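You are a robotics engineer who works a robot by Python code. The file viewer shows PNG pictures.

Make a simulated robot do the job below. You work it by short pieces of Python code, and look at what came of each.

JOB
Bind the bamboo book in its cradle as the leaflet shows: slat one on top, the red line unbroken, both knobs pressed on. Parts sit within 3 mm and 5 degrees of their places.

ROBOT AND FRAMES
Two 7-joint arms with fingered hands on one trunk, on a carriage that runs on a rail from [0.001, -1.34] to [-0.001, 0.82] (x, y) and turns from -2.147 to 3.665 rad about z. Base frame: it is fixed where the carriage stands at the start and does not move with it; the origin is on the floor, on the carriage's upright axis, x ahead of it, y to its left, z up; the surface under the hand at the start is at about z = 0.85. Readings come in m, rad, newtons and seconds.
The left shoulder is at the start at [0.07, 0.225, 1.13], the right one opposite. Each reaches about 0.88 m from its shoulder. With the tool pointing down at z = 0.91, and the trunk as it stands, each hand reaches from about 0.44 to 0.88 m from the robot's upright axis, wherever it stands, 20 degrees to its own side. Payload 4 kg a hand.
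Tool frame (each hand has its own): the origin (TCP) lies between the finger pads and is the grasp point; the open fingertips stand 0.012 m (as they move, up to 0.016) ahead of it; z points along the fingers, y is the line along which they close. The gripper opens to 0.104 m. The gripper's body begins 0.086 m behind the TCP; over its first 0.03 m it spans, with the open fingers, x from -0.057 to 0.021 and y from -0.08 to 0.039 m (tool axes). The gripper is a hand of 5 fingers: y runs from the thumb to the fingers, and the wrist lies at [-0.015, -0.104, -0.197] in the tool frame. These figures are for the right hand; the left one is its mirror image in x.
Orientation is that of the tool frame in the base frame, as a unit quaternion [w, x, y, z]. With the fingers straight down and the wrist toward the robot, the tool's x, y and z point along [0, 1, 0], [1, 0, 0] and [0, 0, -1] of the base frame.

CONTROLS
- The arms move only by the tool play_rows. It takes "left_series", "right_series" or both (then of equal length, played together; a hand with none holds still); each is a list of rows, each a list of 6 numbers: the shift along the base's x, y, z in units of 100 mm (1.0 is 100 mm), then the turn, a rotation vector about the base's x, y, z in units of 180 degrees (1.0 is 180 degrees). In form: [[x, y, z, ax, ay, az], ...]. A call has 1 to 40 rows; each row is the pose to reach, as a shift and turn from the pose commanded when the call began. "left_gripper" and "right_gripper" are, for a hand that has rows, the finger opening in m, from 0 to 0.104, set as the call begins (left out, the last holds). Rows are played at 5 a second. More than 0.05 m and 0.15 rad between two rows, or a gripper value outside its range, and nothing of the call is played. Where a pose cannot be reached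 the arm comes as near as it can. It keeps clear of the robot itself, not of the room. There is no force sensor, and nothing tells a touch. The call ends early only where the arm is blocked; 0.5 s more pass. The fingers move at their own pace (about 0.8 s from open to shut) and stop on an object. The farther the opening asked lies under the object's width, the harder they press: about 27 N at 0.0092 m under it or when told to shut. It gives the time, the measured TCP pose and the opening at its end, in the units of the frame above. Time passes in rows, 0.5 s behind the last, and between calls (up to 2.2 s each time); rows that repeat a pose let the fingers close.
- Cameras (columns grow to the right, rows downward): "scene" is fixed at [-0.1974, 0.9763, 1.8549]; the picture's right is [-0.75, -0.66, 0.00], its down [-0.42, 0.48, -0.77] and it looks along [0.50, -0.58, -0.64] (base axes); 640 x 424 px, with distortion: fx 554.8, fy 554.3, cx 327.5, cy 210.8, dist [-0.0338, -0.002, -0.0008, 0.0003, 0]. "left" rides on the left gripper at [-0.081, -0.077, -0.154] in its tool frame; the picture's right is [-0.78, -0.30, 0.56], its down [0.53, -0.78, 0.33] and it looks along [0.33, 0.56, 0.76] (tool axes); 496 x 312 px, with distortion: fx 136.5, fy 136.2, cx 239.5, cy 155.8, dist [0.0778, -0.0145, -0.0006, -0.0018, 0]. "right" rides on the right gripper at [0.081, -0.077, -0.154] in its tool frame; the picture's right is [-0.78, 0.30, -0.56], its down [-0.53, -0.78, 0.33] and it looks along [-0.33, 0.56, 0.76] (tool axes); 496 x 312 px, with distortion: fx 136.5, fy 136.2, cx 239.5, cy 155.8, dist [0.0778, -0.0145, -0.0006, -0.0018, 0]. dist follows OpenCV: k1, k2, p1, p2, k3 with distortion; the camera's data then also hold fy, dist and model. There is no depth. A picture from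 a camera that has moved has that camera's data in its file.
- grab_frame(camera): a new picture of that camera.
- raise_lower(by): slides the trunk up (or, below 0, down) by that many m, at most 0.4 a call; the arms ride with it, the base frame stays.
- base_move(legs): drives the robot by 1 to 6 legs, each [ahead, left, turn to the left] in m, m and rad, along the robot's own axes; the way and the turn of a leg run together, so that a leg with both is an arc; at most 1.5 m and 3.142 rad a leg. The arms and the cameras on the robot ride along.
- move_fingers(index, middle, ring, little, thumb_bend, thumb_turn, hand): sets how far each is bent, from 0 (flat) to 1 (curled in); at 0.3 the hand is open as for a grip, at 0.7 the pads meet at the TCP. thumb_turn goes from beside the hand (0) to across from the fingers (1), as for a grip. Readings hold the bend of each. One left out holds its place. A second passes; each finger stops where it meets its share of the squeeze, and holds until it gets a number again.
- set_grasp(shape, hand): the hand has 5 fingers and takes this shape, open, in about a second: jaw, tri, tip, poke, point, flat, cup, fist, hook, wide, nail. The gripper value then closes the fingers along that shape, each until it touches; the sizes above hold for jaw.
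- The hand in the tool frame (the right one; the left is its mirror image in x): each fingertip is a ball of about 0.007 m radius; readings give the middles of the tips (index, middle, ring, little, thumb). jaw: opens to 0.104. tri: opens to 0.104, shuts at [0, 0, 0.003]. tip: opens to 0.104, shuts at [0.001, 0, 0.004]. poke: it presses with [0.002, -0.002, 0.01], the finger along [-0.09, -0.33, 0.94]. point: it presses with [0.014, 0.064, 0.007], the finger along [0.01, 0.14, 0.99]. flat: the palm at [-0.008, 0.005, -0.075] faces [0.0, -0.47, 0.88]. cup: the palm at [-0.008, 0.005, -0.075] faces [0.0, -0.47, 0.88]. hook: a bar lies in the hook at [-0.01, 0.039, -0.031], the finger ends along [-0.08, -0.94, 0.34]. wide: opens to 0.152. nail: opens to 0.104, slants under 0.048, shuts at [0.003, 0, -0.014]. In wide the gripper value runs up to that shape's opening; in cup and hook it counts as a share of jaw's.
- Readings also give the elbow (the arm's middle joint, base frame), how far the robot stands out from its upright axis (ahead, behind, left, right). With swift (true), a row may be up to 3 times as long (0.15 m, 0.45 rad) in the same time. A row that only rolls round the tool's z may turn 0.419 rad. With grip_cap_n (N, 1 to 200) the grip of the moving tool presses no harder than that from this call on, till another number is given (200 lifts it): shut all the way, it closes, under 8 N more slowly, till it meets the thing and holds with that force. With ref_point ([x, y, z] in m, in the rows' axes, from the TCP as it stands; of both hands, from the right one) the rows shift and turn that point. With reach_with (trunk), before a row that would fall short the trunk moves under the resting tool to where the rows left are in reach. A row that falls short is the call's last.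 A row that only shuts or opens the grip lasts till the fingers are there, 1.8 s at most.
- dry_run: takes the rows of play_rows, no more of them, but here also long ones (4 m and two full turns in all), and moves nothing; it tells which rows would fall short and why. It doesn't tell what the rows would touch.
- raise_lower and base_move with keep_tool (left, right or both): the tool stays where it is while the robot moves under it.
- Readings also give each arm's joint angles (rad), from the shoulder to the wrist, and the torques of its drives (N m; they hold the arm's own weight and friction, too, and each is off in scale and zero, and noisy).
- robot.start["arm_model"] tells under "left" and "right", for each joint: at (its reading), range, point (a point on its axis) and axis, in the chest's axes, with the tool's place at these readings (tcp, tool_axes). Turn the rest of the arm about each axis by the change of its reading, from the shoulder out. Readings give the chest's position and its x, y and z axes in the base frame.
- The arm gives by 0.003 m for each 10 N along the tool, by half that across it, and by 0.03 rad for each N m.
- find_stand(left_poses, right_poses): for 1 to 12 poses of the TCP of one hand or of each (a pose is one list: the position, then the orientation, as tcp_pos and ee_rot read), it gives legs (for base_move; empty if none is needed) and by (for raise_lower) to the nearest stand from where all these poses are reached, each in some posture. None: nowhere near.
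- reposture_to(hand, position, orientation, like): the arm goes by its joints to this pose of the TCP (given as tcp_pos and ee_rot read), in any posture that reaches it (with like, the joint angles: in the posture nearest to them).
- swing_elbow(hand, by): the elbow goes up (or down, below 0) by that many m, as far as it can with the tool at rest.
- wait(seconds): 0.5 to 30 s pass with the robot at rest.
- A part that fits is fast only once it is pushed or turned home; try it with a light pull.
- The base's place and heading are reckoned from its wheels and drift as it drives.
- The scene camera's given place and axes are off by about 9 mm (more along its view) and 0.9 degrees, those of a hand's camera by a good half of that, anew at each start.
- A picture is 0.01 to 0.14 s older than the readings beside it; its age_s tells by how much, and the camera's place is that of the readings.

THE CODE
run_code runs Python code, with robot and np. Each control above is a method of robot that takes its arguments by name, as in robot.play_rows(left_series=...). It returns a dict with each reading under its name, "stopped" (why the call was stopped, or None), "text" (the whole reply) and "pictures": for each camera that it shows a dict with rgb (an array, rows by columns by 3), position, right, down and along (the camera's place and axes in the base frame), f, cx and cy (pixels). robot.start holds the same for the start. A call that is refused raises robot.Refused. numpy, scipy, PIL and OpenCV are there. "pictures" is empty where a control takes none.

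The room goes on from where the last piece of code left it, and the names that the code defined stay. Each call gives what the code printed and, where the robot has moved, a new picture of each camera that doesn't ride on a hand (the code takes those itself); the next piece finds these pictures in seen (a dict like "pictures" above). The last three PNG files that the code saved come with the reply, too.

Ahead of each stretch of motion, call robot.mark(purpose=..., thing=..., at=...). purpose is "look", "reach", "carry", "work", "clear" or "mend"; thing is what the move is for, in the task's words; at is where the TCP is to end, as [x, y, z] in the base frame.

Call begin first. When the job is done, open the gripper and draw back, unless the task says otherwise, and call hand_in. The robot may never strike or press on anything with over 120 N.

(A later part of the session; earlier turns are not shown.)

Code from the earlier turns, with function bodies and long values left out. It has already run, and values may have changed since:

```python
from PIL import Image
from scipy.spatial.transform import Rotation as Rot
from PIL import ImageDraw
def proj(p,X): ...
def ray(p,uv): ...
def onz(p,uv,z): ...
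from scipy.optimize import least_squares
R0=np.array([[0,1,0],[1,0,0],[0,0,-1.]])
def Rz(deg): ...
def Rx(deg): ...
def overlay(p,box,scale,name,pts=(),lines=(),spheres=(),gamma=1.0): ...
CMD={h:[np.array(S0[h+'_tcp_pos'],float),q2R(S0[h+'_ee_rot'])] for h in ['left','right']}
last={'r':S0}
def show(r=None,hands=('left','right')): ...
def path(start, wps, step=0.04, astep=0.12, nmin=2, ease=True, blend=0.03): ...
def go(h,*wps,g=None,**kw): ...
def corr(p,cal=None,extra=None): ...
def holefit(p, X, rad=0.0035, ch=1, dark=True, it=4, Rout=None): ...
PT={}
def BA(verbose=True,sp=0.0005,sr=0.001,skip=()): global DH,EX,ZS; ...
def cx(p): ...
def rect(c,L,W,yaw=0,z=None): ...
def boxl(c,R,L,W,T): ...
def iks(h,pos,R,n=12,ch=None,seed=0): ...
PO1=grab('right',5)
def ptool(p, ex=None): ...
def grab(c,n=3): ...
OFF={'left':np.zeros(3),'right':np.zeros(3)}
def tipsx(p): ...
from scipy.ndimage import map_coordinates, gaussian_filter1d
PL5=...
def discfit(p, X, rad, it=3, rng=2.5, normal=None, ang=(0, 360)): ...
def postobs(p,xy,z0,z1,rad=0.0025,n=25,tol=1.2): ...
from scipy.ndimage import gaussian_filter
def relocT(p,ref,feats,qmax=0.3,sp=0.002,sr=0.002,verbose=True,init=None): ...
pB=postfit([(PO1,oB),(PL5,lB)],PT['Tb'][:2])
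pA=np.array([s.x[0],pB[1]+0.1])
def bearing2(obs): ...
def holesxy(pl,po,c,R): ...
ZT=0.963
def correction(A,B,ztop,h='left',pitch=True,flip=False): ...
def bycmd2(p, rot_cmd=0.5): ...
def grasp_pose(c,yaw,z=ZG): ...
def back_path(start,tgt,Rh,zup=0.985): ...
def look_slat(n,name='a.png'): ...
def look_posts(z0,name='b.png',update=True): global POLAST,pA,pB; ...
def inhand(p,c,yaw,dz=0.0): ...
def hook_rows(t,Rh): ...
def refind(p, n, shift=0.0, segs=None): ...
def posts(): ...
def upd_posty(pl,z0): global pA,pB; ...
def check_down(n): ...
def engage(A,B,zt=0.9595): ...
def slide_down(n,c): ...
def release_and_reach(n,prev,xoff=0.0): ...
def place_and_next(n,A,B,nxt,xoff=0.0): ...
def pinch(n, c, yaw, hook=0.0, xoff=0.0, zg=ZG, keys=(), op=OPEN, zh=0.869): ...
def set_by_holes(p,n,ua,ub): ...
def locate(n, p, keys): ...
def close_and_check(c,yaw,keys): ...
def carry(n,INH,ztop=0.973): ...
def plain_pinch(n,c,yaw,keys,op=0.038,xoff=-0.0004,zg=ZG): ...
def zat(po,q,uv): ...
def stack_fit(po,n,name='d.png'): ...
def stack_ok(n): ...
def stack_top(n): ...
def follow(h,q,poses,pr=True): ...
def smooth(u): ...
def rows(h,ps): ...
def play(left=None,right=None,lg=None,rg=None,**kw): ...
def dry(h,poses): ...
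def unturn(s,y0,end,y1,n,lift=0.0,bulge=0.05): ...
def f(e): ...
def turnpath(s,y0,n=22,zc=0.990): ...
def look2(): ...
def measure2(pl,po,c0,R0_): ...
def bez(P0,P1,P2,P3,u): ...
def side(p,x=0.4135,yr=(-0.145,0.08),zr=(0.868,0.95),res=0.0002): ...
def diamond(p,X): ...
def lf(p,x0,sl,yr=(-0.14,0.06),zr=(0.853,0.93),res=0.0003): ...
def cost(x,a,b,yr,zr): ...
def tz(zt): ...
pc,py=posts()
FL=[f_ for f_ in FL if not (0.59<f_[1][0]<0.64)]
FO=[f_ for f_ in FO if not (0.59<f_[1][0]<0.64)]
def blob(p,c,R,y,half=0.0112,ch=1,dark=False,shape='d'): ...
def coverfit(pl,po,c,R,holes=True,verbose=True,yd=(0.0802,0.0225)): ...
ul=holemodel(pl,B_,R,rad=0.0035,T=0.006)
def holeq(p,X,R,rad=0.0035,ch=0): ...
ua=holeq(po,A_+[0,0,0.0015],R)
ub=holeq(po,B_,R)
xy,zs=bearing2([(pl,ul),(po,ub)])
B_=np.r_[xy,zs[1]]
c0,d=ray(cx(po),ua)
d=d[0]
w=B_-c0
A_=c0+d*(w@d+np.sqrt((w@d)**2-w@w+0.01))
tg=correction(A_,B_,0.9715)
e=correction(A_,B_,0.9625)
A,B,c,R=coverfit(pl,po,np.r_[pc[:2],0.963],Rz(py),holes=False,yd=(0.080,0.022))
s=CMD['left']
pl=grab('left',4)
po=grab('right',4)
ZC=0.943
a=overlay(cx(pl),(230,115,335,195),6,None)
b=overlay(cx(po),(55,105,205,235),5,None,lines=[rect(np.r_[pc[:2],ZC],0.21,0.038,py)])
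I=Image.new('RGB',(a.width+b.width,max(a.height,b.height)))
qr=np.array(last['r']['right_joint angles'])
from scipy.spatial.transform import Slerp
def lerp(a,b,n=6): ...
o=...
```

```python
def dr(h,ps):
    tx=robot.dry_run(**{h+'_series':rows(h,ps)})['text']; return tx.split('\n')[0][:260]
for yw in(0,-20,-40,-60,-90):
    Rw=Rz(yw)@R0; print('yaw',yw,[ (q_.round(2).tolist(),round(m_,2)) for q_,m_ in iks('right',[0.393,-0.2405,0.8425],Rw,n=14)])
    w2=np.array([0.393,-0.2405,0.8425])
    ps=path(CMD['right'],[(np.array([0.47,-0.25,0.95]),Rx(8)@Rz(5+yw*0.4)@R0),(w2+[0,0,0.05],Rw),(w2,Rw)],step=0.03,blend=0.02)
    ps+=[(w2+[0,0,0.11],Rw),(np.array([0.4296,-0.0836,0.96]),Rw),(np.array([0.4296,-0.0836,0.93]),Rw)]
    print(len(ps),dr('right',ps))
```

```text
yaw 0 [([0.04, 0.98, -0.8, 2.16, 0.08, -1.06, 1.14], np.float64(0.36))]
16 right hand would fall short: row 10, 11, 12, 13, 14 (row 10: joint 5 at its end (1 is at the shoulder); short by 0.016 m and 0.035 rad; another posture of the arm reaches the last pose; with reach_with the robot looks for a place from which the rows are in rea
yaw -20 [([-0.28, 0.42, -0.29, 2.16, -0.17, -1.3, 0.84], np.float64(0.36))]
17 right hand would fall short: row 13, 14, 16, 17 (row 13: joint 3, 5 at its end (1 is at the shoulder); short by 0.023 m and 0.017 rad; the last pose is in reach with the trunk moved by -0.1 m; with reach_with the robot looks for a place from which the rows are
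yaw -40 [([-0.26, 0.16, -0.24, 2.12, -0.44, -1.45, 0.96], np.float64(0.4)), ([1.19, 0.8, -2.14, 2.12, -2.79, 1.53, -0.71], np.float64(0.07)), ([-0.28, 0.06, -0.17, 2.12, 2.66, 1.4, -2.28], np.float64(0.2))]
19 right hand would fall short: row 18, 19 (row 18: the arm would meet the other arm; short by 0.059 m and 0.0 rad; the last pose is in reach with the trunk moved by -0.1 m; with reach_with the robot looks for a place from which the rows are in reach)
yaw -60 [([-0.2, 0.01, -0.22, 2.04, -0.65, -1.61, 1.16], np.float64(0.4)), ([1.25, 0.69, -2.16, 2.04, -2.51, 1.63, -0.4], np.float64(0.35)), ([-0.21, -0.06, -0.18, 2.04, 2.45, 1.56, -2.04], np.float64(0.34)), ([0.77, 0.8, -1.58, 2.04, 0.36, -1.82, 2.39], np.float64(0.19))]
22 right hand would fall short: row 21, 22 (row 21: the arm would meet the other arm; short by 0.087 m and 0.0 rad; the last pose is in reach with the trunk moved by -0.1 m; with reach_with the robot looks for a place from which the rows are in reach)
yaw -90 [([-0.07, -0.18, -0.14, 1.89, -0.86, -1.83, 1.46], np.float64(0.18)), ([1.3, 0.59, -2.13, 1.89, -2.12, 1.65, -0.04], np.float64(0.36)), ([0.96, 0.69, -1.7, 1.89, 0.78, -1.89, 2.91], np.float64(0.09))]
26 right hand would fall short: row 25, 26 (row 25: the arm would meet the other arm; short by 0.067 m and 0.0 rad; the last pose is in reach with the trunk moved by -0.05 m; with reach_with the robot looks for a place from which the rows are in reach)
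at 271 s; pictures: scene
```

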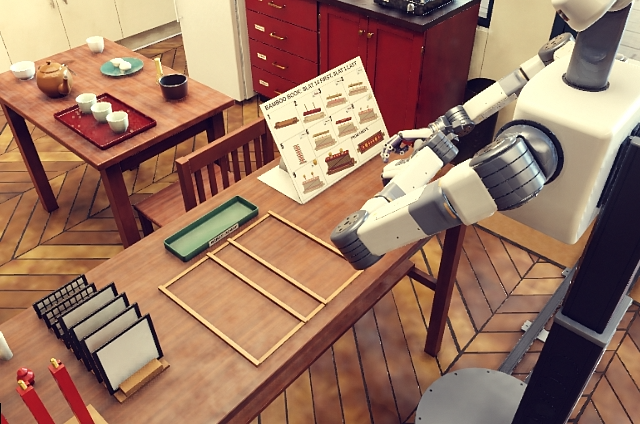

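```python
sL=CMD['left']; sR=CMD['right']
RW1=Rz(-90)@R0; w1=np.r_[PT['W1'][:2],0.8565]-RW1@np.array([-0.0015,0,-0.0137])-OFF['left']; print(w1)
up=[(sL[0]+[0,0,0.012],sL[1]),(sL[0]+[0.001,0,0.029],sL[1]),(sL[0]+[0.003,-0.001,0.041],Rz(-4)@R0)]
n=12; v=np.ones(n); v[-1]=0.8; us=np.cumsum(v)/v.sum(); w=np.ones(n); w[0]=0.8; w[-1]=0.4; w[-2]=0.8; ws=np.cumsum(w)/w.sum()
P0=up[-1][0]; P3=w1+[0.006,0,0.085]
psL=up+[(bez(P0,P0+[0.025,-0.01,0.02],P3+[0.006,0.0,0.05],P3,u),Rz(-4-86*a)@R0) for u,a in zip(us,ws)]+[(w1+[0.004,0,0.062],RW1),(w1+[0.002,0,0.040],RW1),(w1+[0.001,0,0.028],RW1)]
OBS2=(sR[0]+[-0.004,-0.075,0.018],sR[1])
psR=path(sR,[OBS2],step=0.015); psR=psR+[psR[-1]]*(len(psL)-len(psR))
print(np.array([np.r_[q_[0],np.degrees(Rot.from_matrix(q_[1]@R0.T).as_rotvec()[2])] for q_ in psL]).round(3))
r=robot.dry_run(left_series=rows('left',psL+[(w1,RW1)]),right_series=rows('right',psR+[OBS2])); print(r['text'])
```

```text
[ 0.47927384 -0.10238597  0.84345594]
[[  0.429  -0.031   0.94   -0.14 ]
 [  0.43   -0.031   0.957  -0.14 ]
 [  0.432  -0.032   0.969  -4.   ]
 [  0.438  -0.036   0.974 -10.255]
 [  0.445  -0.041   0.977 -18.073]
 [  0.452  -0.048   0.978 -25.891]
 [  0.458  -0.055   0.979 -33.709]
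 [  0.465  -0.063   0.977 -41.527]
 [  0.471  -0.072   0.975 -49.345]
 [  0.476  -0.08    0.971 -57.164]
 [  0.48   -0.087   0.965 -64.982]
 [  0.483  -0.094   0.958 -72.8  ]
 [  0.485  -0.099   0.949 -80.618]
 [  0.486  -0.102   0.938 -86.873]
 [  0.485  -0.102   0.928 -90.   ]
 [  0.483  -0.102   0.905 -90.   ]
 [  0.481  -0.102   0.883 -90.   ]
 [  0.48   -0.102   0.871 -90.   ]]
every row is in reach
left fingertips at the last pose, as now bent (base frame): [[0.478, -0.126, 0.857], [0.489, -0.1, 0.902], [0.505, -0.098, 0.909], [0.517, -0.096, 0.913], [0.478, -0.077, 0.858]]
right fingertips at the last pose, as now bent (base frame): [[0.547, -0.211, 0.95], [0.557, -0.222, 0.942], [0.532, -0.288, 0.96], [0.537, -0.3, 0.959], [0.499, -0.244, 0.92]]
at 271 s; pictures: scene
```

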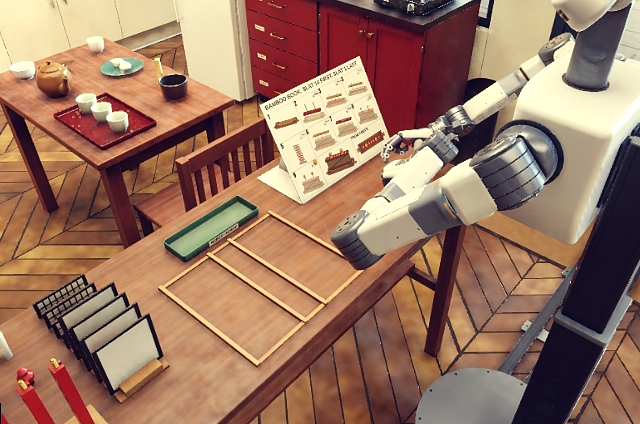

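```python
robot.mark(purpose='clear',thing='front cover',at=up[-1][0].round(3).tolist())
play(lg=0.047)
robot.mark(purpose='reach',thing='first washer',at=w1.round(3).tolist())
play(left=psL,right=psR); show()
p=grab('left',4); bycmd2(p); po=grab('right',4); bycmd2(po); pcs_=grab('scene',3)
PL_=[np.array([[*q_,ZC],[*q_,ZT]]) for q_ in(pA,pB)]
overlay(cx(p),(150,20,450,290),4,'a.png',lines=[rect(np.r_[pc[:2],ZC],0.21,0.038,py)]+PL_,spheres=[(x,0.007) for x in tipsx(p)[[0,4]]],pts=[PT['W1']])
overlay(cx(po),(40,20,260,230),5,'b.png',lines=[rect(np.r_[pc[:2],ZC],0.21,0.038,py)]+PL_,pts=[PT['W1'],PT['K1']])
```

```text
left tcp [ 0.481  -0.1032  0.8706] err mm [ 0.7 -0.8 -0.9] rot err deg [ 0.11 -0.11 -0.  ] w 0.0472
   tips [[-0.0007, 0.031, -0.0144], [0.0089, -0.0037, -0.0468], [0.025, -0.0069, -0.0549], [0.0358, -0.0077, -0.0621], [-0.0012, -0.0315, -0.0146]] bend [0.6, 0.93, 0.95, 0.96, 0.39, 1.0]
   q [0.984, 0.223, -1.466, 1.36, 1.351, -0.852, -0.571] tau [15.69, -2.48, 6.94, 3.97, 0.38, 0.57, 0.07] elbow [0.3479, 0.2792, 1.1263]
right tcp [ 0.5236 -0.2324  0.9359] err mm [-0.5 -0.2 -1. ] rot err deg [ 0.02  0.06 -0.01] w 0.051
   tips [[0.0095, 0.0325, 0.004], [-0.0084, 0.0334, 0.0037], [-0.0246, -0.0071, -0.0563], [-0.0361, -0.0085, -0.0624], [-0.0002, -0.0324, 0.003]] bend [0.51, 0.5, 0.95, 0.96, 0.51, 1.0]
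   q [1.288, 1.096, -2.073, 1.55, -2.597, -0.529, -1.904] tau [13.17, 3.11, 6.93, 1.02, 0.47, -1.37, 0.16] elbow [0.2315, -0.5209, 1.2524]
t 276.2 chest [0.0001, 0.0005, 1.3103]
at 276 s; pictures: scene, a.png, b.png
```

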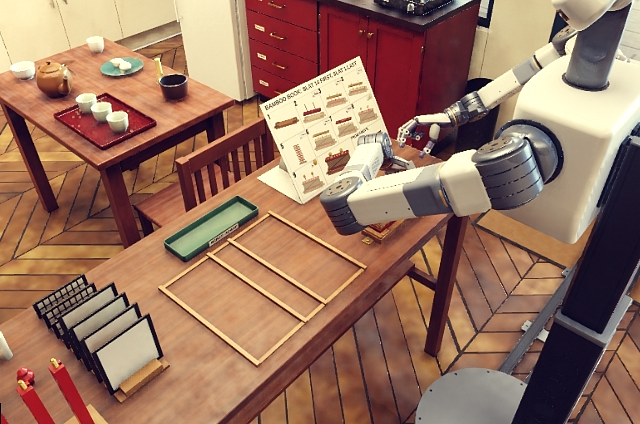

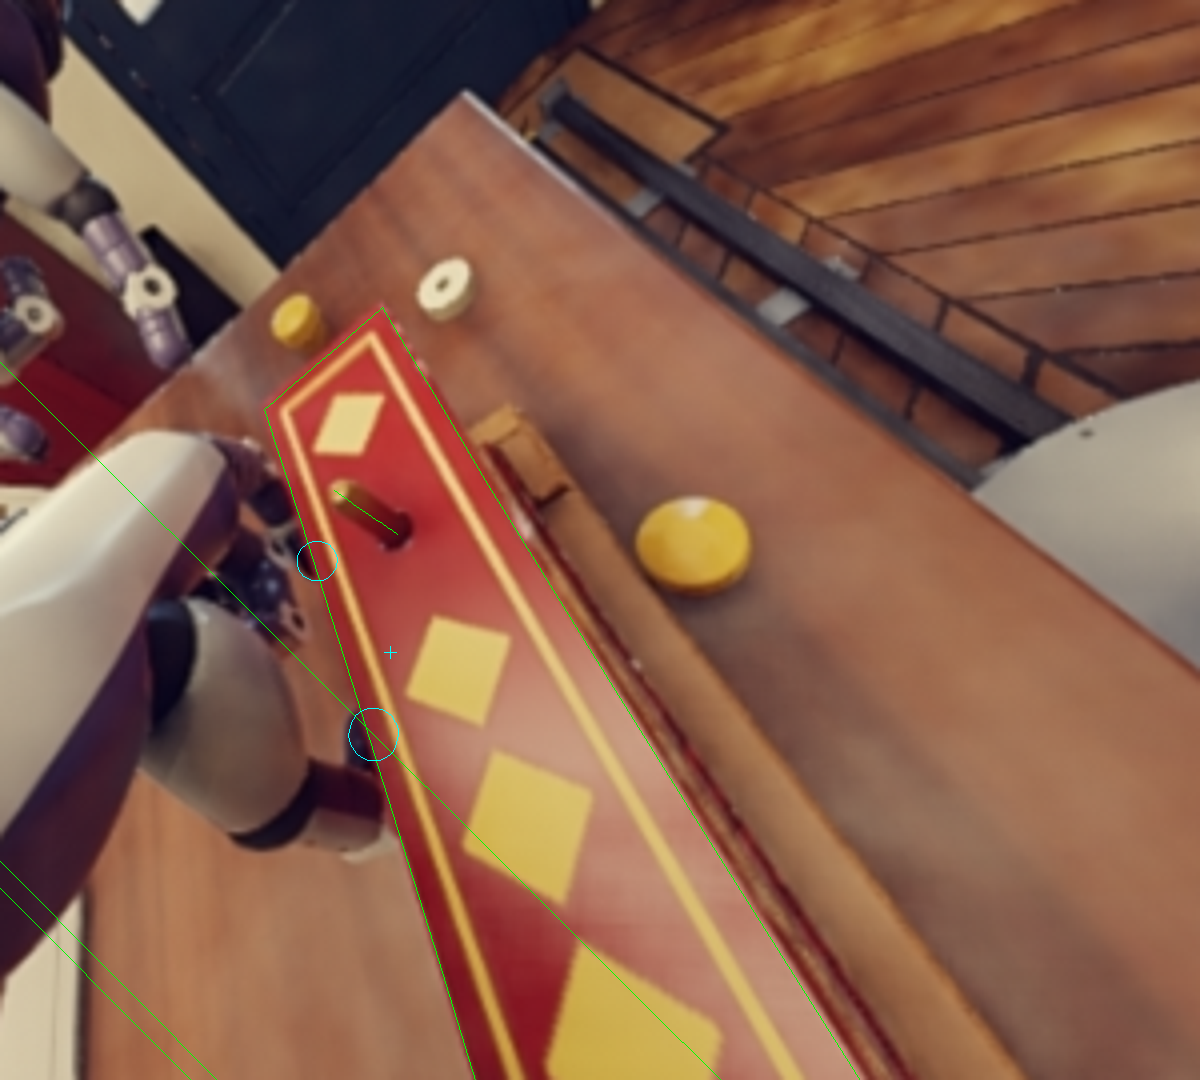

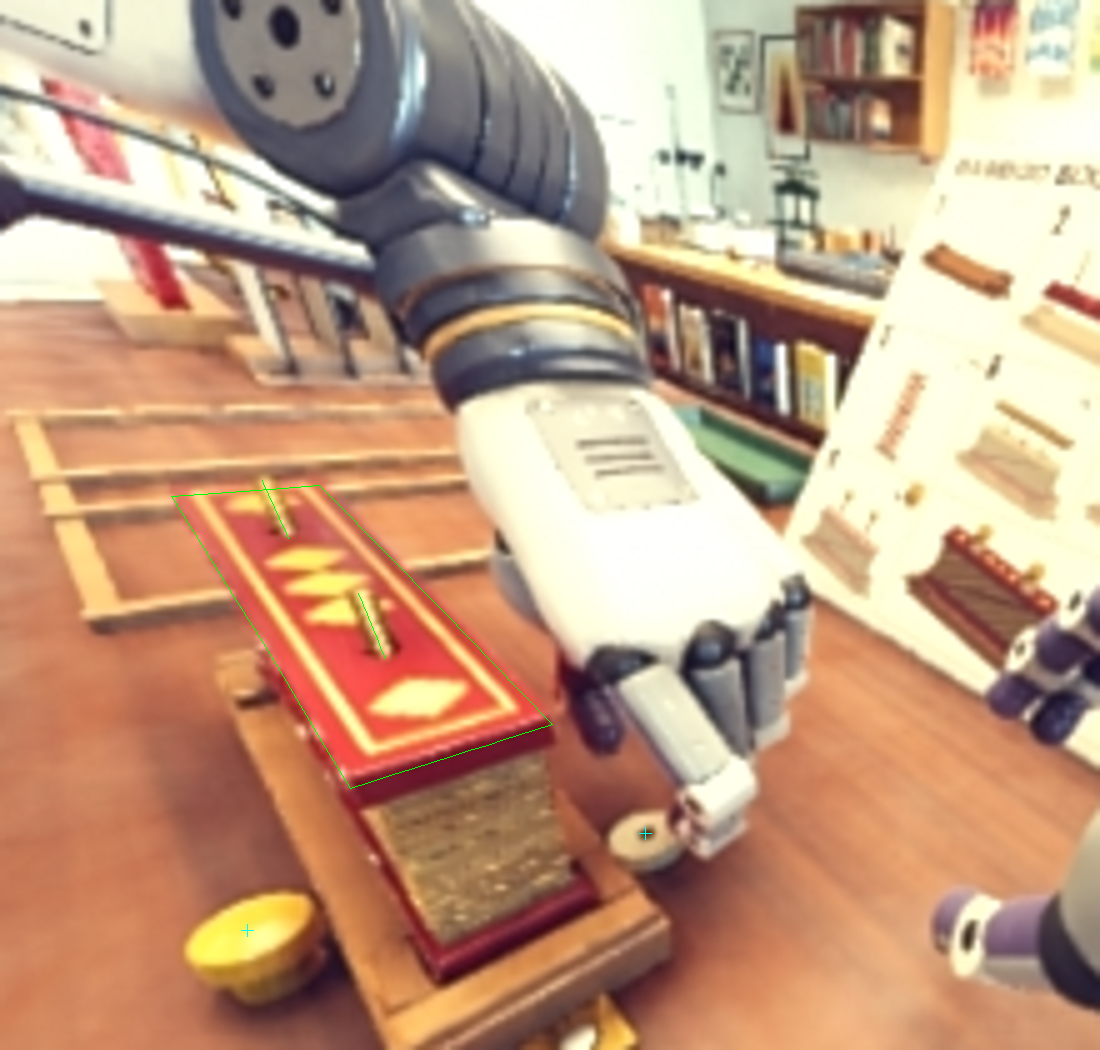

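```python
uW2,X,r_,sd=discfit(p,PT['W2'],0.01225); print('W2',((X-PT['W2'])*1000).round(1),r_,sd)
hW2=holefit(p,PT['W2'],rad=0.003); print(((onz(cx(p),hW2,PT['W2'][2])[0]-PT['W2'])*1000).round(1))
uK1,X,r_,sd=discfit(p,PT['K1'],0.0115); print('K1',((X-PT['K1'])*1000).round(1),r_,sd)
uW1=holefit(po,PT['W1'],rad=0.003); print('W1 in right cam',((onz(cx(po),uW1,PT['W1'][2])[0]-PT['W1'])*1000).round(1))
cC=np.r_[pc[:2],0.9445]
for y in(-0.08,-0.022,0): print(y,(blob(p,cC,Rz(py),y)[1]*1000).round(2),(blob(po,cC,Rz(py),y)[1]*1000).round(2))
a=overlay(cx(p),(220,125,265,170),14,None,lines=[np.array([[*pB,0.9445],[*pB,ZT]])]); b=overlay(cx(po),(150,140,200,200),10,None,pts=[PT['W1']],spheres=[(x,0.007) for x in tipsx(p)[[0,4]]])
I=Image.new('RGB',(a.width+b.width,max(a.height,b.height))); I.paste(a,(0,0)); I.paste(b,(a.width,0)); I.save('c.png')
```

```text
W2 [0.  1.3 0. ] 0.012227681999137353 0.12867665638027978
[0.3 1.3 0. ]
K1 [0.1 1.1 0. ] 0.011828000050584847 0.18626884784517847
W1 in right cam [ 0.4 -0.6  0. ]
-0.08 [-0.35 -0.43] [0.29 2.39]
-0.022 [-0.51  0.42] [1.26 1.83]
0 [-0.46  0.77] [-0.24  2.4 ]
at 276 s; pictures: c.png
```

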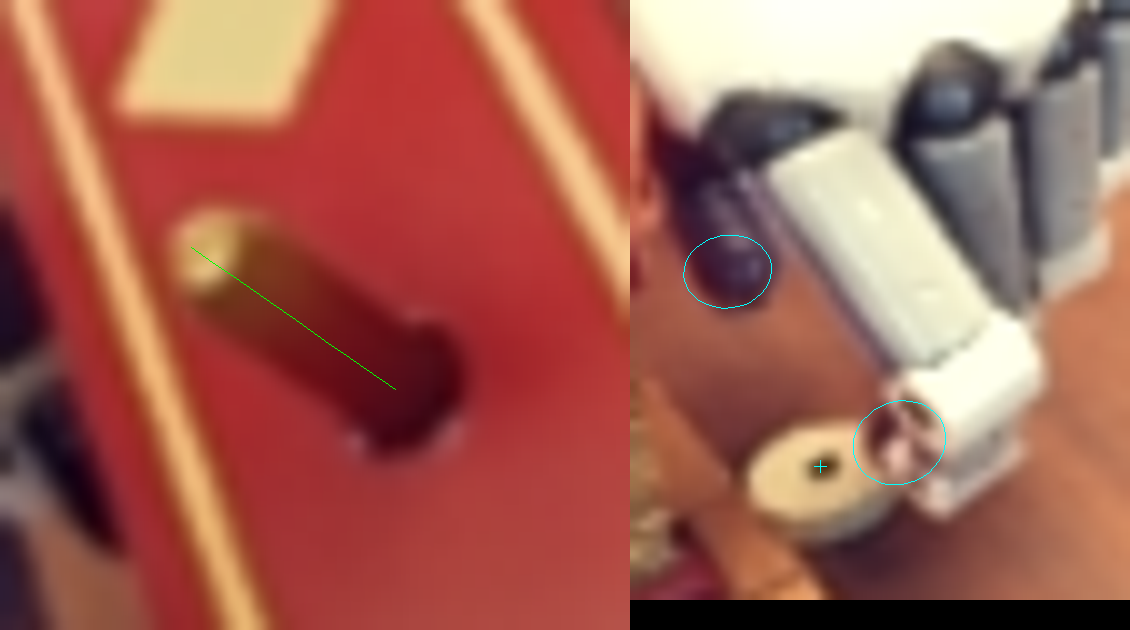

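```python
w1=np.r_[w1[0]-0.0006,w1[1]+0.0007,0.8431]
play(left=[(w1+[0.0006,0,0.017],RW1),(w1+[0.0002,0,0.008],RW1),(w1+[0,0,0.002],RW1),(w1,RW1)],lg=0.035); show(hands=['left'])
play(lg=0.014,grip_cap_n=6); show(hands=['left'])
p2=grab('left',3); bycmd2(p2); po=grab('right',4); bycmd2(po)
overlay(cx(po),(130,130,210,215),10,'b.png',pts=[PT['W1']],spheres=[(x,0.007) for x in tipsx(p2)[[0,4]]])
```

```text
left tcp [ 0.479  -0.1006  0.8429] err mm [ 0.3  1.1 -0.2] rot err deg [ 0.   -0.11 -0.  ] w 0.0343
   tips [[-0.0015, 0.0245, -0.014], [0.0089, -0.0037, -0.0468], [0.025, -0.0069, -0.0549], [0.0358, -0.0077, -0.0621], [-0.0024, -0.0251, -0.0157]] bend [0.7, 0.93, 0.95, 0.96, 0.48, 1.0]
   q [0.941, 0.208, -1.47, 1.297, 1.353, -0.815, -0.634] tau [14.84, -1.85, 6.19, 3.73, 0.38, 0.44, 0.04] elbow [0.3448, 0.2768, 1.1143]
t 277.5 chest [-0.0001, 0.0007, 1.3103]
left tcp [ 0.4801 -0.0997  0.8426] err mm [ 1.4  2.  -0.5] rot err deg [ 0.11 -0.11 -0.  ] w 0.0208
   tips [[-0.003, 0.0168, -0.0146], [0.0089, -0.0044, -0.0488], [0.0252, -0.0068, -0.0567], [0.0362, -0.0077, -0.0629], [-0.0024, -0.018, -0.0159]] bend [0.72, 0.94, 0.96, 0.97, 0.5, 1.0]
   q [0.939, 0.208, -1.47, 1.295, 1.353, -0.815, -0.634] tau [14.76, -2.61, 6.22, 3.31, 0.39, 0.49, -0.03] elbow [0.3423, 0.2736, 1.1126]
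t 278.8 chest [0.0001, 0.0005, 1.3103]
at 279 s; pictures: scene, b.png
```

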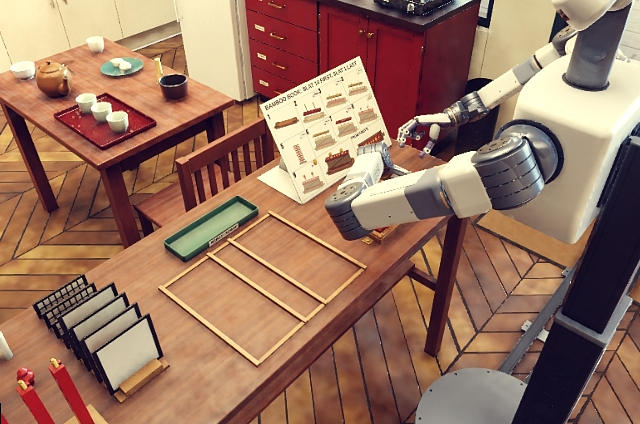

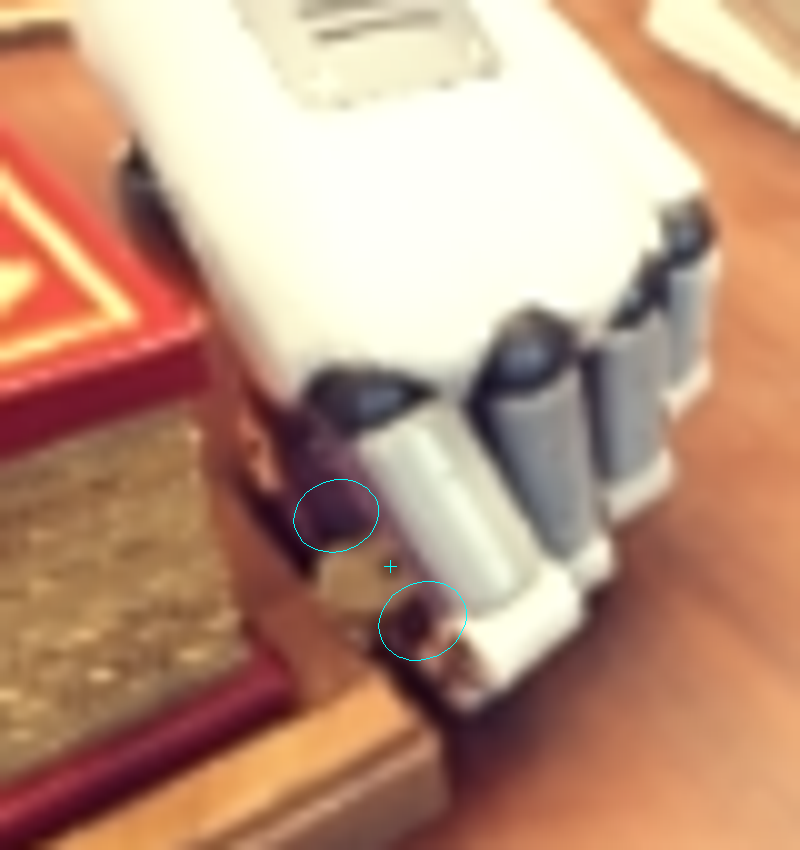

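```python
robot.mark(purpose='carry',thing='first washer onto the left post',at=[round(pA[0],3),round(pA[1],3),0.936])
play(left=[(w1+[0.0003*k,0,0.008*k],RW1) for k in(0.7,1.7,2.7,3.7)]); show(hands=['left'])
p3=grab('left',3); bycmd2(p3); po=grab('right',4); bycmd2(po)
overlay(cx(po),(130,120,210,205),10,'b.png',pts=[PT['W1']],spheres=[(x,0.007) for x in tipsx(p3)[[0,4]]])
```

```text
left tcp [ 0.4786 -0.1009  0.8729] err mm [-1.2  0.8  0.2] rot err deg [ 0.11 -0.11 -0.  ] w 0.0177
   tips [[-0.0026, 0.0155, -0.0149], [0.0095, -0.0031, -0.0597], [0.0257, -0.0061, -0.0644], [0.0367, -0.0061, -0.0705], [-0.002, -0.0167, -0.0159]] bend [0.72, 1.0, 1.0, 1.0, 0.5, 1.0]
   q [0.991, 0.234, -1.473, 1.374, 1.354, -0.848, -0.564] tau [15.72, -1.97, 6.98, 3.3, 0.48, 0.42, -0.02] elbow [0.351, 0.2845, 1.128]
t 280.1 chest [-0.0, 0.0006, 1.3099]
at 280 s; pictures: scene, b.png
```

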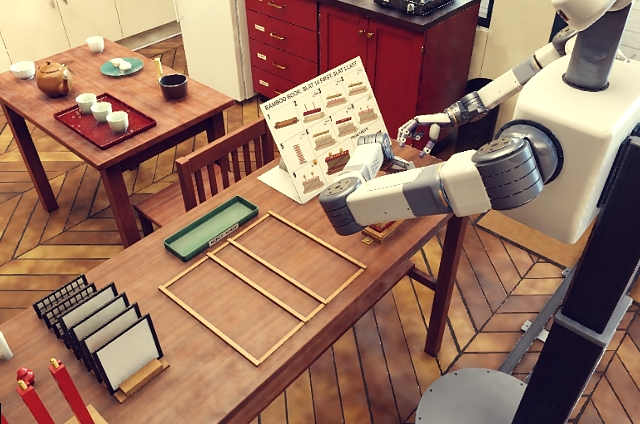

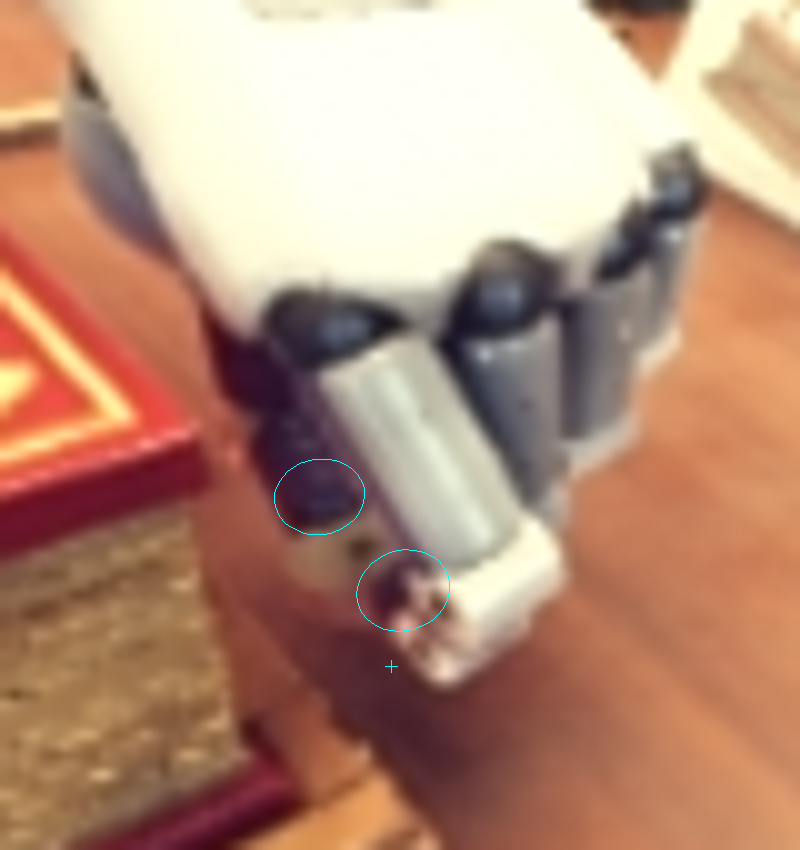

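```python
IW=np.array([-0.0023,-0.0006,-0.0147]); RH=Rz(-12)@R0
hov=np.r_[pA,0.9745]-RH@IW-np.array([0.0008,0.0002,-0.0005]); s=CMD['left']; print(hov)
up=[(s[0]+[0.001,0,0.016],RW1),(s[0]+[0.003,0,0.038],RW1),(s[0]+[0.004,0.002,0.060],Rz(-88)@R0)]
n=11; v=np.ones(n); v[-1]=0.5; v[-2]=0.8; us=np.cumsum(v)/v.sum(); w=np.ones(n); w[0]=0.7; w[-1]=0.4; w[-2]=0.8; ws=np.cumsum(w)/w.sum()
P0=up[-1][0]; P3=hov+[0,0,0.011]
ps=up+[(bez(P0,P0+[0.002,0.012,0.06],P3+[0.022,-0.03,0.012],P3,u),Rz(-88+76*a)@R0) for u,a in zip(us,ws)]+[(hov+[0,0,0.004],RH),(hov,RH)]
print(np.array([np.r_[q_[0],np.degrees(Rot.from_matrix(q_[1]@R0.T).as_rotvec()[2])] for q_ in ps]).round(3))
r=dry('left',ps+[(hov-[0,0,0.025],RH)])
if 'every row' in r['text']:
    play(left=ps); show(hands=['left'])
    pl=grab('left',5); bycmd2(pl); po=grab('right',6); bycmd2(po)
    t,Rt=ptool(pl); cw=t+Rt@IW
    def circ(c,r,R=np.eye(3)): th=np.linspace(0,2*np.pi,25); return np.stack([r*np.cos(th),r*np.sin(th),0*th],1)@R.T+c
    PL_=[np.array([[*q_,0.9445],[*q_,ZT]]) for q_ in(pA,pB)]
    overlay(cx(pl),(200,120,300,220),10,'a.png',lines=PL_,pts=[cw])
    overlay(cx(po),(55,70,135,150),12,'b.png',lines=PL_[1:],pts=[cw])
```

```text
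[0.42963827 0.01832261 0.9603    ]
[[  0.481  -0.102   0.889 -90.   ]
 [  0.483  -0.102   0.911 -90.   ]
 [  0.484  -0.1     0.933 -88.   ]
 [  0.483  -0.094   0.948 -82.626]
 [  0.481  -0.086   0.96  -74.949]
 [  0.478  -0.076   0.969 -67.273]
 [  0.473  -0.063   0.975 -59.596]
 [  0.467  -0.05    0.979 -51.919]
 [  0.46   -0.035   0.98  -44.242]
 [  0.453  -0.021   0.98  -36.566]
 [  0.446  -0.007   0.978 -28.889]
 [  0.438   0.005   0.976 -21.212]
 [  0.433   0.014   0.973 -15.071]
 [  0.43    0.018   0.971 -12.   ]
 [  0.43    0.018   0.964 -12.   ]
 [  0.43    0.018   0.96  -12.   ]]
every row is in reach
left fingertips at the last pose, as now bent (base frame): [[0.446, 0.012, 0.949], [0.43, 0.028, 0.994], [0.43, 0.044, 1.0], [0.432, 0.056, 1.005], [0.414, 0.02, 0.95]]
left tcp [0.4292 0.0195 0.9588] err mm [-0.4  1.2 -1.5] rot err deg [ 0.2   0.31 -0.02] w 0.0177
   tips [[-0.0026, 0.0155, -0.0149], [0.0095, -0.0031, -0.0597], [0.0244, -0.0033, -0.0657], [0.0373, -0.0048, -0.0708], [-0.002, -0.0167, -0.0159]] bend [0.72, 1.0, 1.0, 1.0, 0.5, 1.0]
   q [0.85, 0.499, -1.375, 2.159, 0.33, -1.578, 1.264] tau [11.68, -0.53, 5.87, 3.82, -0.65, 0.18, -0.04] elbow [0.304, 0.3696, 1.1097]
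t 283.6 chest [0.0002, 0.0006, 1.3098]
at 284 s; pictures: scene, a.png, b.png
```

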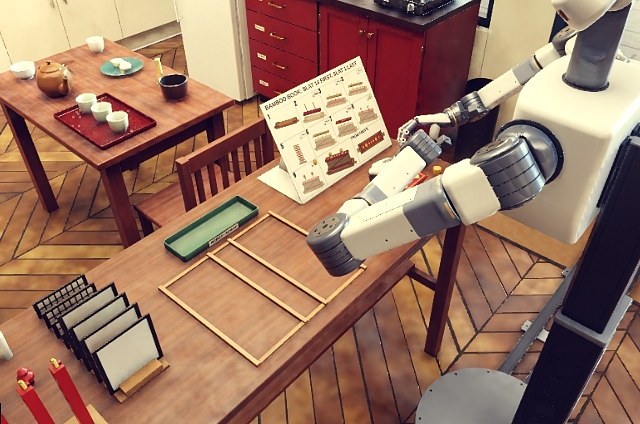

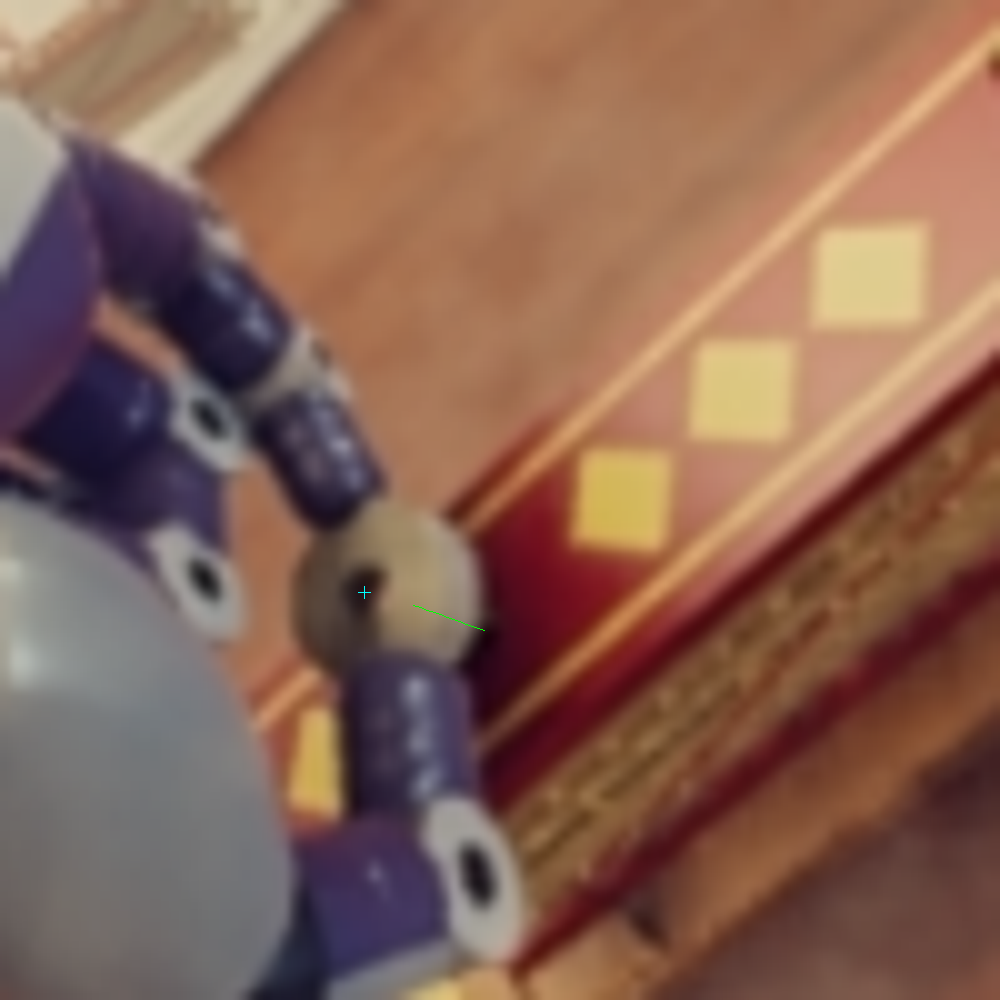

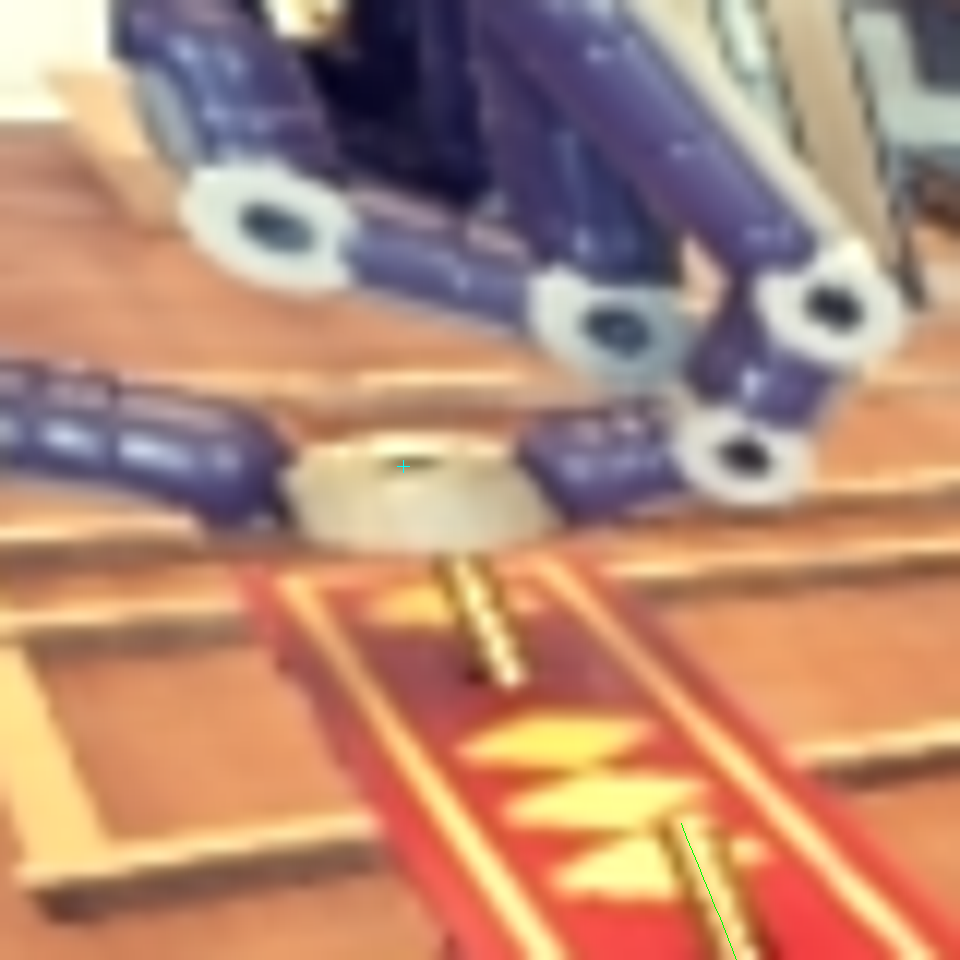

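```python
COV=np.array([pc[0],pc[1],0.9445,np.radians(py)])
def covR(v): return v[:3],Rz(np.degrees(v[3]))
def getobs(p_,ys,posts_,z0=0.948,z1=0.958,show_=False):
    c,R=covR(COV); D=[(y,blob(p_,c,R,y)[0]) for y in ys]; Q=[]
    for q_,za,zb in posts_:
        o=postobs(p_,q_,za,zb,rad=0.0027,n=12,tol=1.3 if p_['cam']=='right' else 2.0)
        if show_: print(np.round([x[3]*1000 for x in o],1),np.round([x[4] for x in o],2))
        Q+=[(q_,x[0],x[1],x[2]) for x in o if abs(x[3]-np.median([y[3] for y in o]))<0.0007]
    return D,Q
def bundle(items,free_cover=True):
    global COV
    E0=[EX.get(p_['id'],np.zeros(6)).copy() for p_,_ in items]; C0=COV.copy()
    def f(x,rep=False):
        c,R=covR(C0+x[:4]); o=[x[:4]/([0.002,0.002,0.001,0.02] if free_cover else [1e-5]*4)]
        for i,(p_,(D,Q)) in enumerate(items):
            e=x[4+6*i:10+6*i]; pc_=corr(p_,None,E0[i]+e); o+=[e[:3]/0.003,e[3:]/0.0015]
            d=np.array([proj(pc_,c+R@[0,y,0])-u for y,u in D]); q=np.array([(proj(pc_,np.array([*q_,z]))-u)@nr for q_,z,u,nr in Q])
            o+=[d.ravel()/(0.15 if p_['cam']=='left' else 0.3),q/0.3]
            if rep: print(p_['id'],p_['cam'],'shift',(e*1000).round(1),'diam',d.round(2).tolist(),'post',q.round(2) if len(q)<3 else (q.mean().round(2),q.std().round(2),len(q)))
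        return np.concatenate(o)
    s_=least_squares(f,np.zeros(4+6*len(items)),x_scale=1e-3,loss='soft_l1'); f(s_.x,True); COV=C0+s_.x[:4]
    for i,(p_,_) in enumerate(items): EX[p_['id']]=E0[i]+s_.x[4+6*i:10+6*i]
    print('cover',((COV[:2]-pc[:2])*1000).round(2),COV[2].round(4),np.degrees(COV[3]).round(2))
for rep in range(2):
    items=[(p,getobs(p,(-0.08,-0.022,0),[(pB,0.948,0.958)],show_=rep)),(pl,getobs(pl,(-0.08,-0.022,0,0.022),[(pB,0.949,0.958)],show_=rep)),(po,getobs(po,(-0.08,),[(pB,0.947,0.953),(pA,0.947,0.957)],show_=rep))]
    bundle(items)
c,R=covR(COV); PL_=[np.array([[*q_,COV[2]],[*q_,ZT]]) for q_ in(pA,pB)]
a=overlay(cx(pl),(225,95,335,205),6,None,lines=PL_+[rect(c,0.21,0.038,np.degrees(COV[3]))]); b=overlay(cx(po),(65,95,145,180),8,None,lines=PL_+[rect(c,0.21,0.038,np.degrees(COV[3]))])
I=Image.new('RGB',(a.width+b.width,max(a.height,b.height))); I.paste(a,(0,0)); I.paste(b,(a.width,0)); I.save('c.png')
```

```text
162 left shift [-0.   0.4  0.3 -0.3  0.   0.7] diam [[0.01, -0.01], [-0.06, 0.05], [0.04, -0.04]] post (np.float64(-0.0), np.float64(0.03), 12)
169 left shift [ 0.5 -0.  -0.8  0.5  0.6  0.5] diam [[-0.01, 0.04], [0.04, -0.03], [0.01, -0.0], [-0.04, -0.0]] post (np.float64(0.0), np.float64(0.05), 10)
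170 right shift [ 0.4 -0.7 -0.3 -0.4  0.4 -0.2] diam [[0.0, 0.02]] post (np.float64(0.0), np.float64(0.07), 12)
cover [-0.39  0.35] 0.9453 0.26
[5.8 5.7 5.7 5.7 5.8 5.7 5.7 5.7 5.7 5.8 5.7 5.7] [ 0.01 -0.02  0.    0.03 -0.    0.02  0.04  0.01  0.03  0.    0.02 -0.01]
[6.  5.8 5.6 5.6 5.5 5.5 5.5 5.4 5.5 5.6 5.8 5.9] [-0.12 -0.03  0.01  0.01  0.05  0.04  0.03  0.02 -0.04 -0.   -0.01  0.03]
[7.  7.  6.6 6.5 6.4 6.3 6.1 6.2 6.2 6.3 6.4 6.2] [-0.38 -0.38 -0.19 -0.04  0.    0.05  0.05 -0.01 -0.01  0.03  0.08  0.03]
[8.3 8.4 8.4 8.3 8.2 7.8 6.8 6.3 5.9 5.8 6.2 6.3] [-0.04  0.01  0.   -0.   -0.06 -0.21  0.08  0.08  0.13  0.17  0.22  0.26]
162 left shift [-0.1  0.2  0.1 -0.  -0.  -0. ] diam [[0.02, -0.01], [-0.06, 0.05], [0.04, -0.03]] post (np.float64(0.0), np.float64(0.02), 12)
169 left shift [ 0.1  0.1 -0.2  0.  -0.   0. ] diam [[-0.01, 0.01], [0.04, -0.03], [0.01, 0.0], [-0.03, 0.01]] post (np.float64(-0.0), np.float64(0.04), 12)
170 right shift [ 0.1 -0.3 -0.1 -0.1  0.1 -0. ] diam [[-0.02, 0.01]] post (np.float64(0.01), np.float64(0.09), 12)
cover [-0.39  0.34] 0.9454 0.27
at 284 s; pictures: c.png
```

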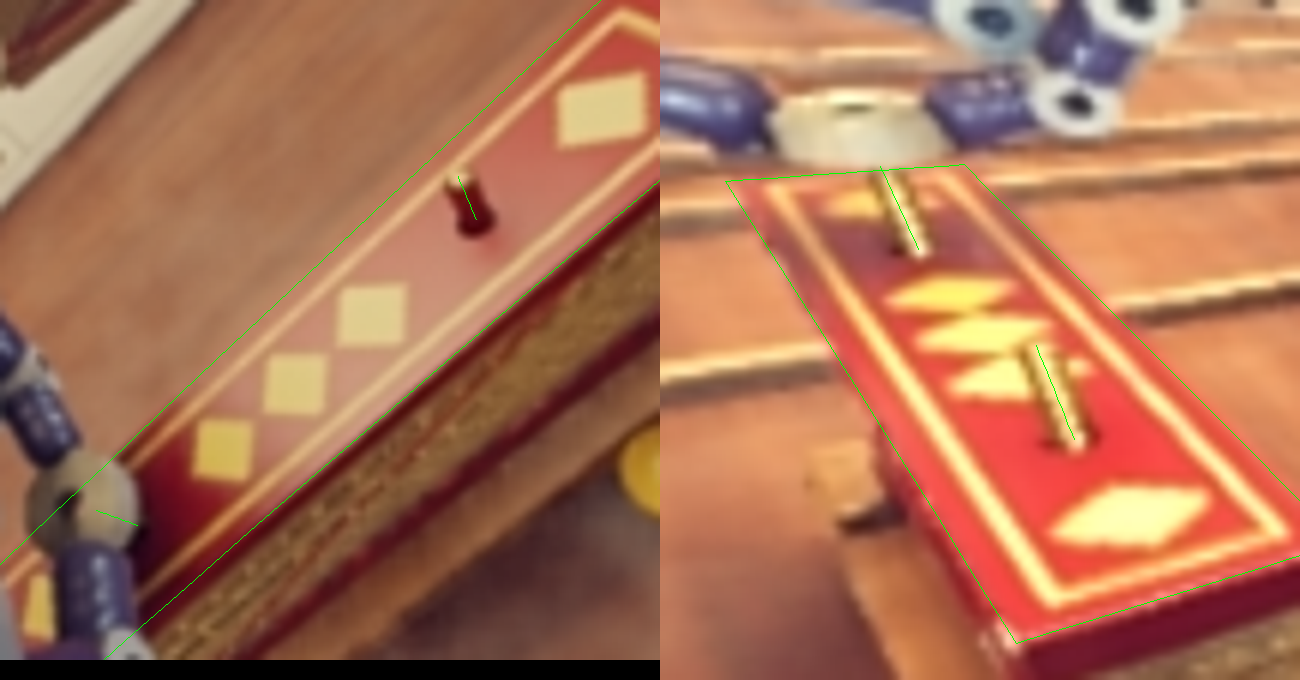

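```python
from scipy.spatial import ConvexHull
def rings(c,R,prof,n=72):
    th=np.linspace(0,2*np.pi,n,endpoint=False); L=np.concatenate([np.stack([r*np.cos(th),r*np.sin(th),0*th+z],1) for r,z in prof]); return L,L@R.T+c
def silobs(p_,c,R,prof,rng,excl=(),keep=None):
    pc_=cx(p_); L,W=rings(c,R,prof); U=proj(pc_,W); hv=ConvexHull(U).vertices; m=U[hv].mean(0); im=p_['rgb'].astype(np.float32); out=[]
    for i,k in enumerate(hv):
        a,b=U[hv[i-1]],U[hv[(i+1)%len(hv)]]
        if max(np.linalg.norm(U[k]-a),np.linalg.norm(U[k]-b))>2.5: continue
        tg=(b-a)/np.linalg.norm(b-a); nr=np.array([-tg[1],tg[0]]); nr*=np.sign(nr@(U[k]-m))
        ang=np.degrees(np.arctan2(-(U[k]-m)[1],(U[k]-m)[0]))%360
        if keep and not any((ang-a0)%360<(a1-a0)%360 for a0,a1 in keep): continue
        ss=np.arange(-rng-1.5,rng+1.51,0.1); Q=U[k]+ss[:,None]*nr
        pr=np.stack([map_coordinates(im[...,ch],[Q[:,1],Q[:,0]],order=1) for ch in range(3)],1)
        g=gaussian_filter1d(pr,4,order=1,axis=0,mode='nearest'); gr=np.linalg.norm(g,axis=1); gr[np.abs(ss)>rng]=0; j=gr.argmax()
        if abs(ss[j])<rng-0.05: out.append((k,U[k]+ss[j]*nr,nr))
    return out
def cylfit(views,c,R,prof_f,par,sg,pts=(),tilt_sd=0.1,name=None,boxes=None):
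    par=np.array(par,float); p0=par.copy()
    for it,rng in enumerate((2.2,1.5,1.1,1.0)):
        O=[(cx(p_),silobs(p_,c,R,prof_f(par),rng,keep=kp)) for p_,kp in views]; Pc=[(cx(p_),X,u,s_) for p_,X,u,s_ in pts]
        def f(x):
            Rr=Rot.from_rotvec([x[3],x[4],0]).as_matrix()@R; L,W=rings(c+x[:3],Rr,prof_f(par+x[5:])); o=[]
            for pc_,ob in O: o.append(((proj(pc_,W[[k for k,_,_ in ob]])-np.array([u for _,u,_ in ob]))*np.array([n_ for _,_,n_ in ob])).sum(1)/0.35)
            for pc_,X,u,s_ in Pc: o.append((proj(pc_,Rr@X+c+x[:3])-u)/s_)
            return np.concatenate(o+[(par+x[5:]-p0)/sg,Rr[:2,2]/tilt_sd])
        s_=least_squares(f,np.zeros(5+len(par)),x_scale=1e-3,loss='soft_l1',f_scale=0.7); x=s_.x
        c=c+x[:3]; R=Rot.from_rotvec([x[3],x[4],0]).as_matrix()@R; par=par+x[5:]
    sd=np.sqrt(np.diag(np.linalg.inv(s_.jac.T@s_.jac)))
    print('top',c.round(4),'axis tilt deg',np.degrees(R[:2,2]).round(1),'par mm',(par*1000).round(2),'sd',(sd[:3]*1000).round(2),np.degrees(sd[3:5]).round(1),'n',[len(o_[1]) for o_ in O])
    if name:
        ims=[]
        for (p_,kp),(pc_,ob) in zip(views,O):
            m=proj(pc_,c); hw=22 if np.linalg.norm(pc_['position']-c)<0.25 else 18; bx=(int(m[0])-hw,int(m[1])-hw+4,int(m[0])+hw,int(m[1])+hw+4); sc=620//(2*hw)
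            I=overlay(pc_,bx,sc,None,lines=[circ(c+R@[0,0,z],r,R) for r,z in prof_f(par)],pts=[c]); d=ImageDraw.Draw(I)
            for _,u,_ in ob: U_,V_=(u+0.5-bx[:2])*sc; d.ellipse([U_-2,V_-2,U_+2,V_+2],fill=(255,0,255))
            ims.append(I)
        I=Image.new('RGB',(sum(i.width for i in ims),max(i.height for i in ims))); x0=0
        for i in ims: I.paste(i,(x0,0)); x0+=i.width
        I.save(name)
    return c,R,par
wprof=lambda q:[(q[0],0),(q[0],-q[1])]
t,Rt=ptool(pl); cw=t+Rt@IW+[0,0,0.0005]
cW,RWs,par=cylfit([(pl,[(130,235),(315,80)]),(po,[(15,165),(200,345)])],cw,np.eye(3),wprof,[0.0123,0.0063],np.array([0.0002,0.0008]),name='c.png')
bot=cW-RWs[:,2]*par[1]; print('bottom - post',((bot[:2]-pA)*1000).round(2),bot[2].round(4))
```

```text
top [0.428  0.0157 0.9744] axis tilt deg [-1.5 -4.7] par mm [11.96  7.05] sd [0.19 0.2  0.61] [2.9 1.5] n [44, 46]
bottom - post [-1.18 -0.08] 0.9674
at 284 s; pictures: c.png
```

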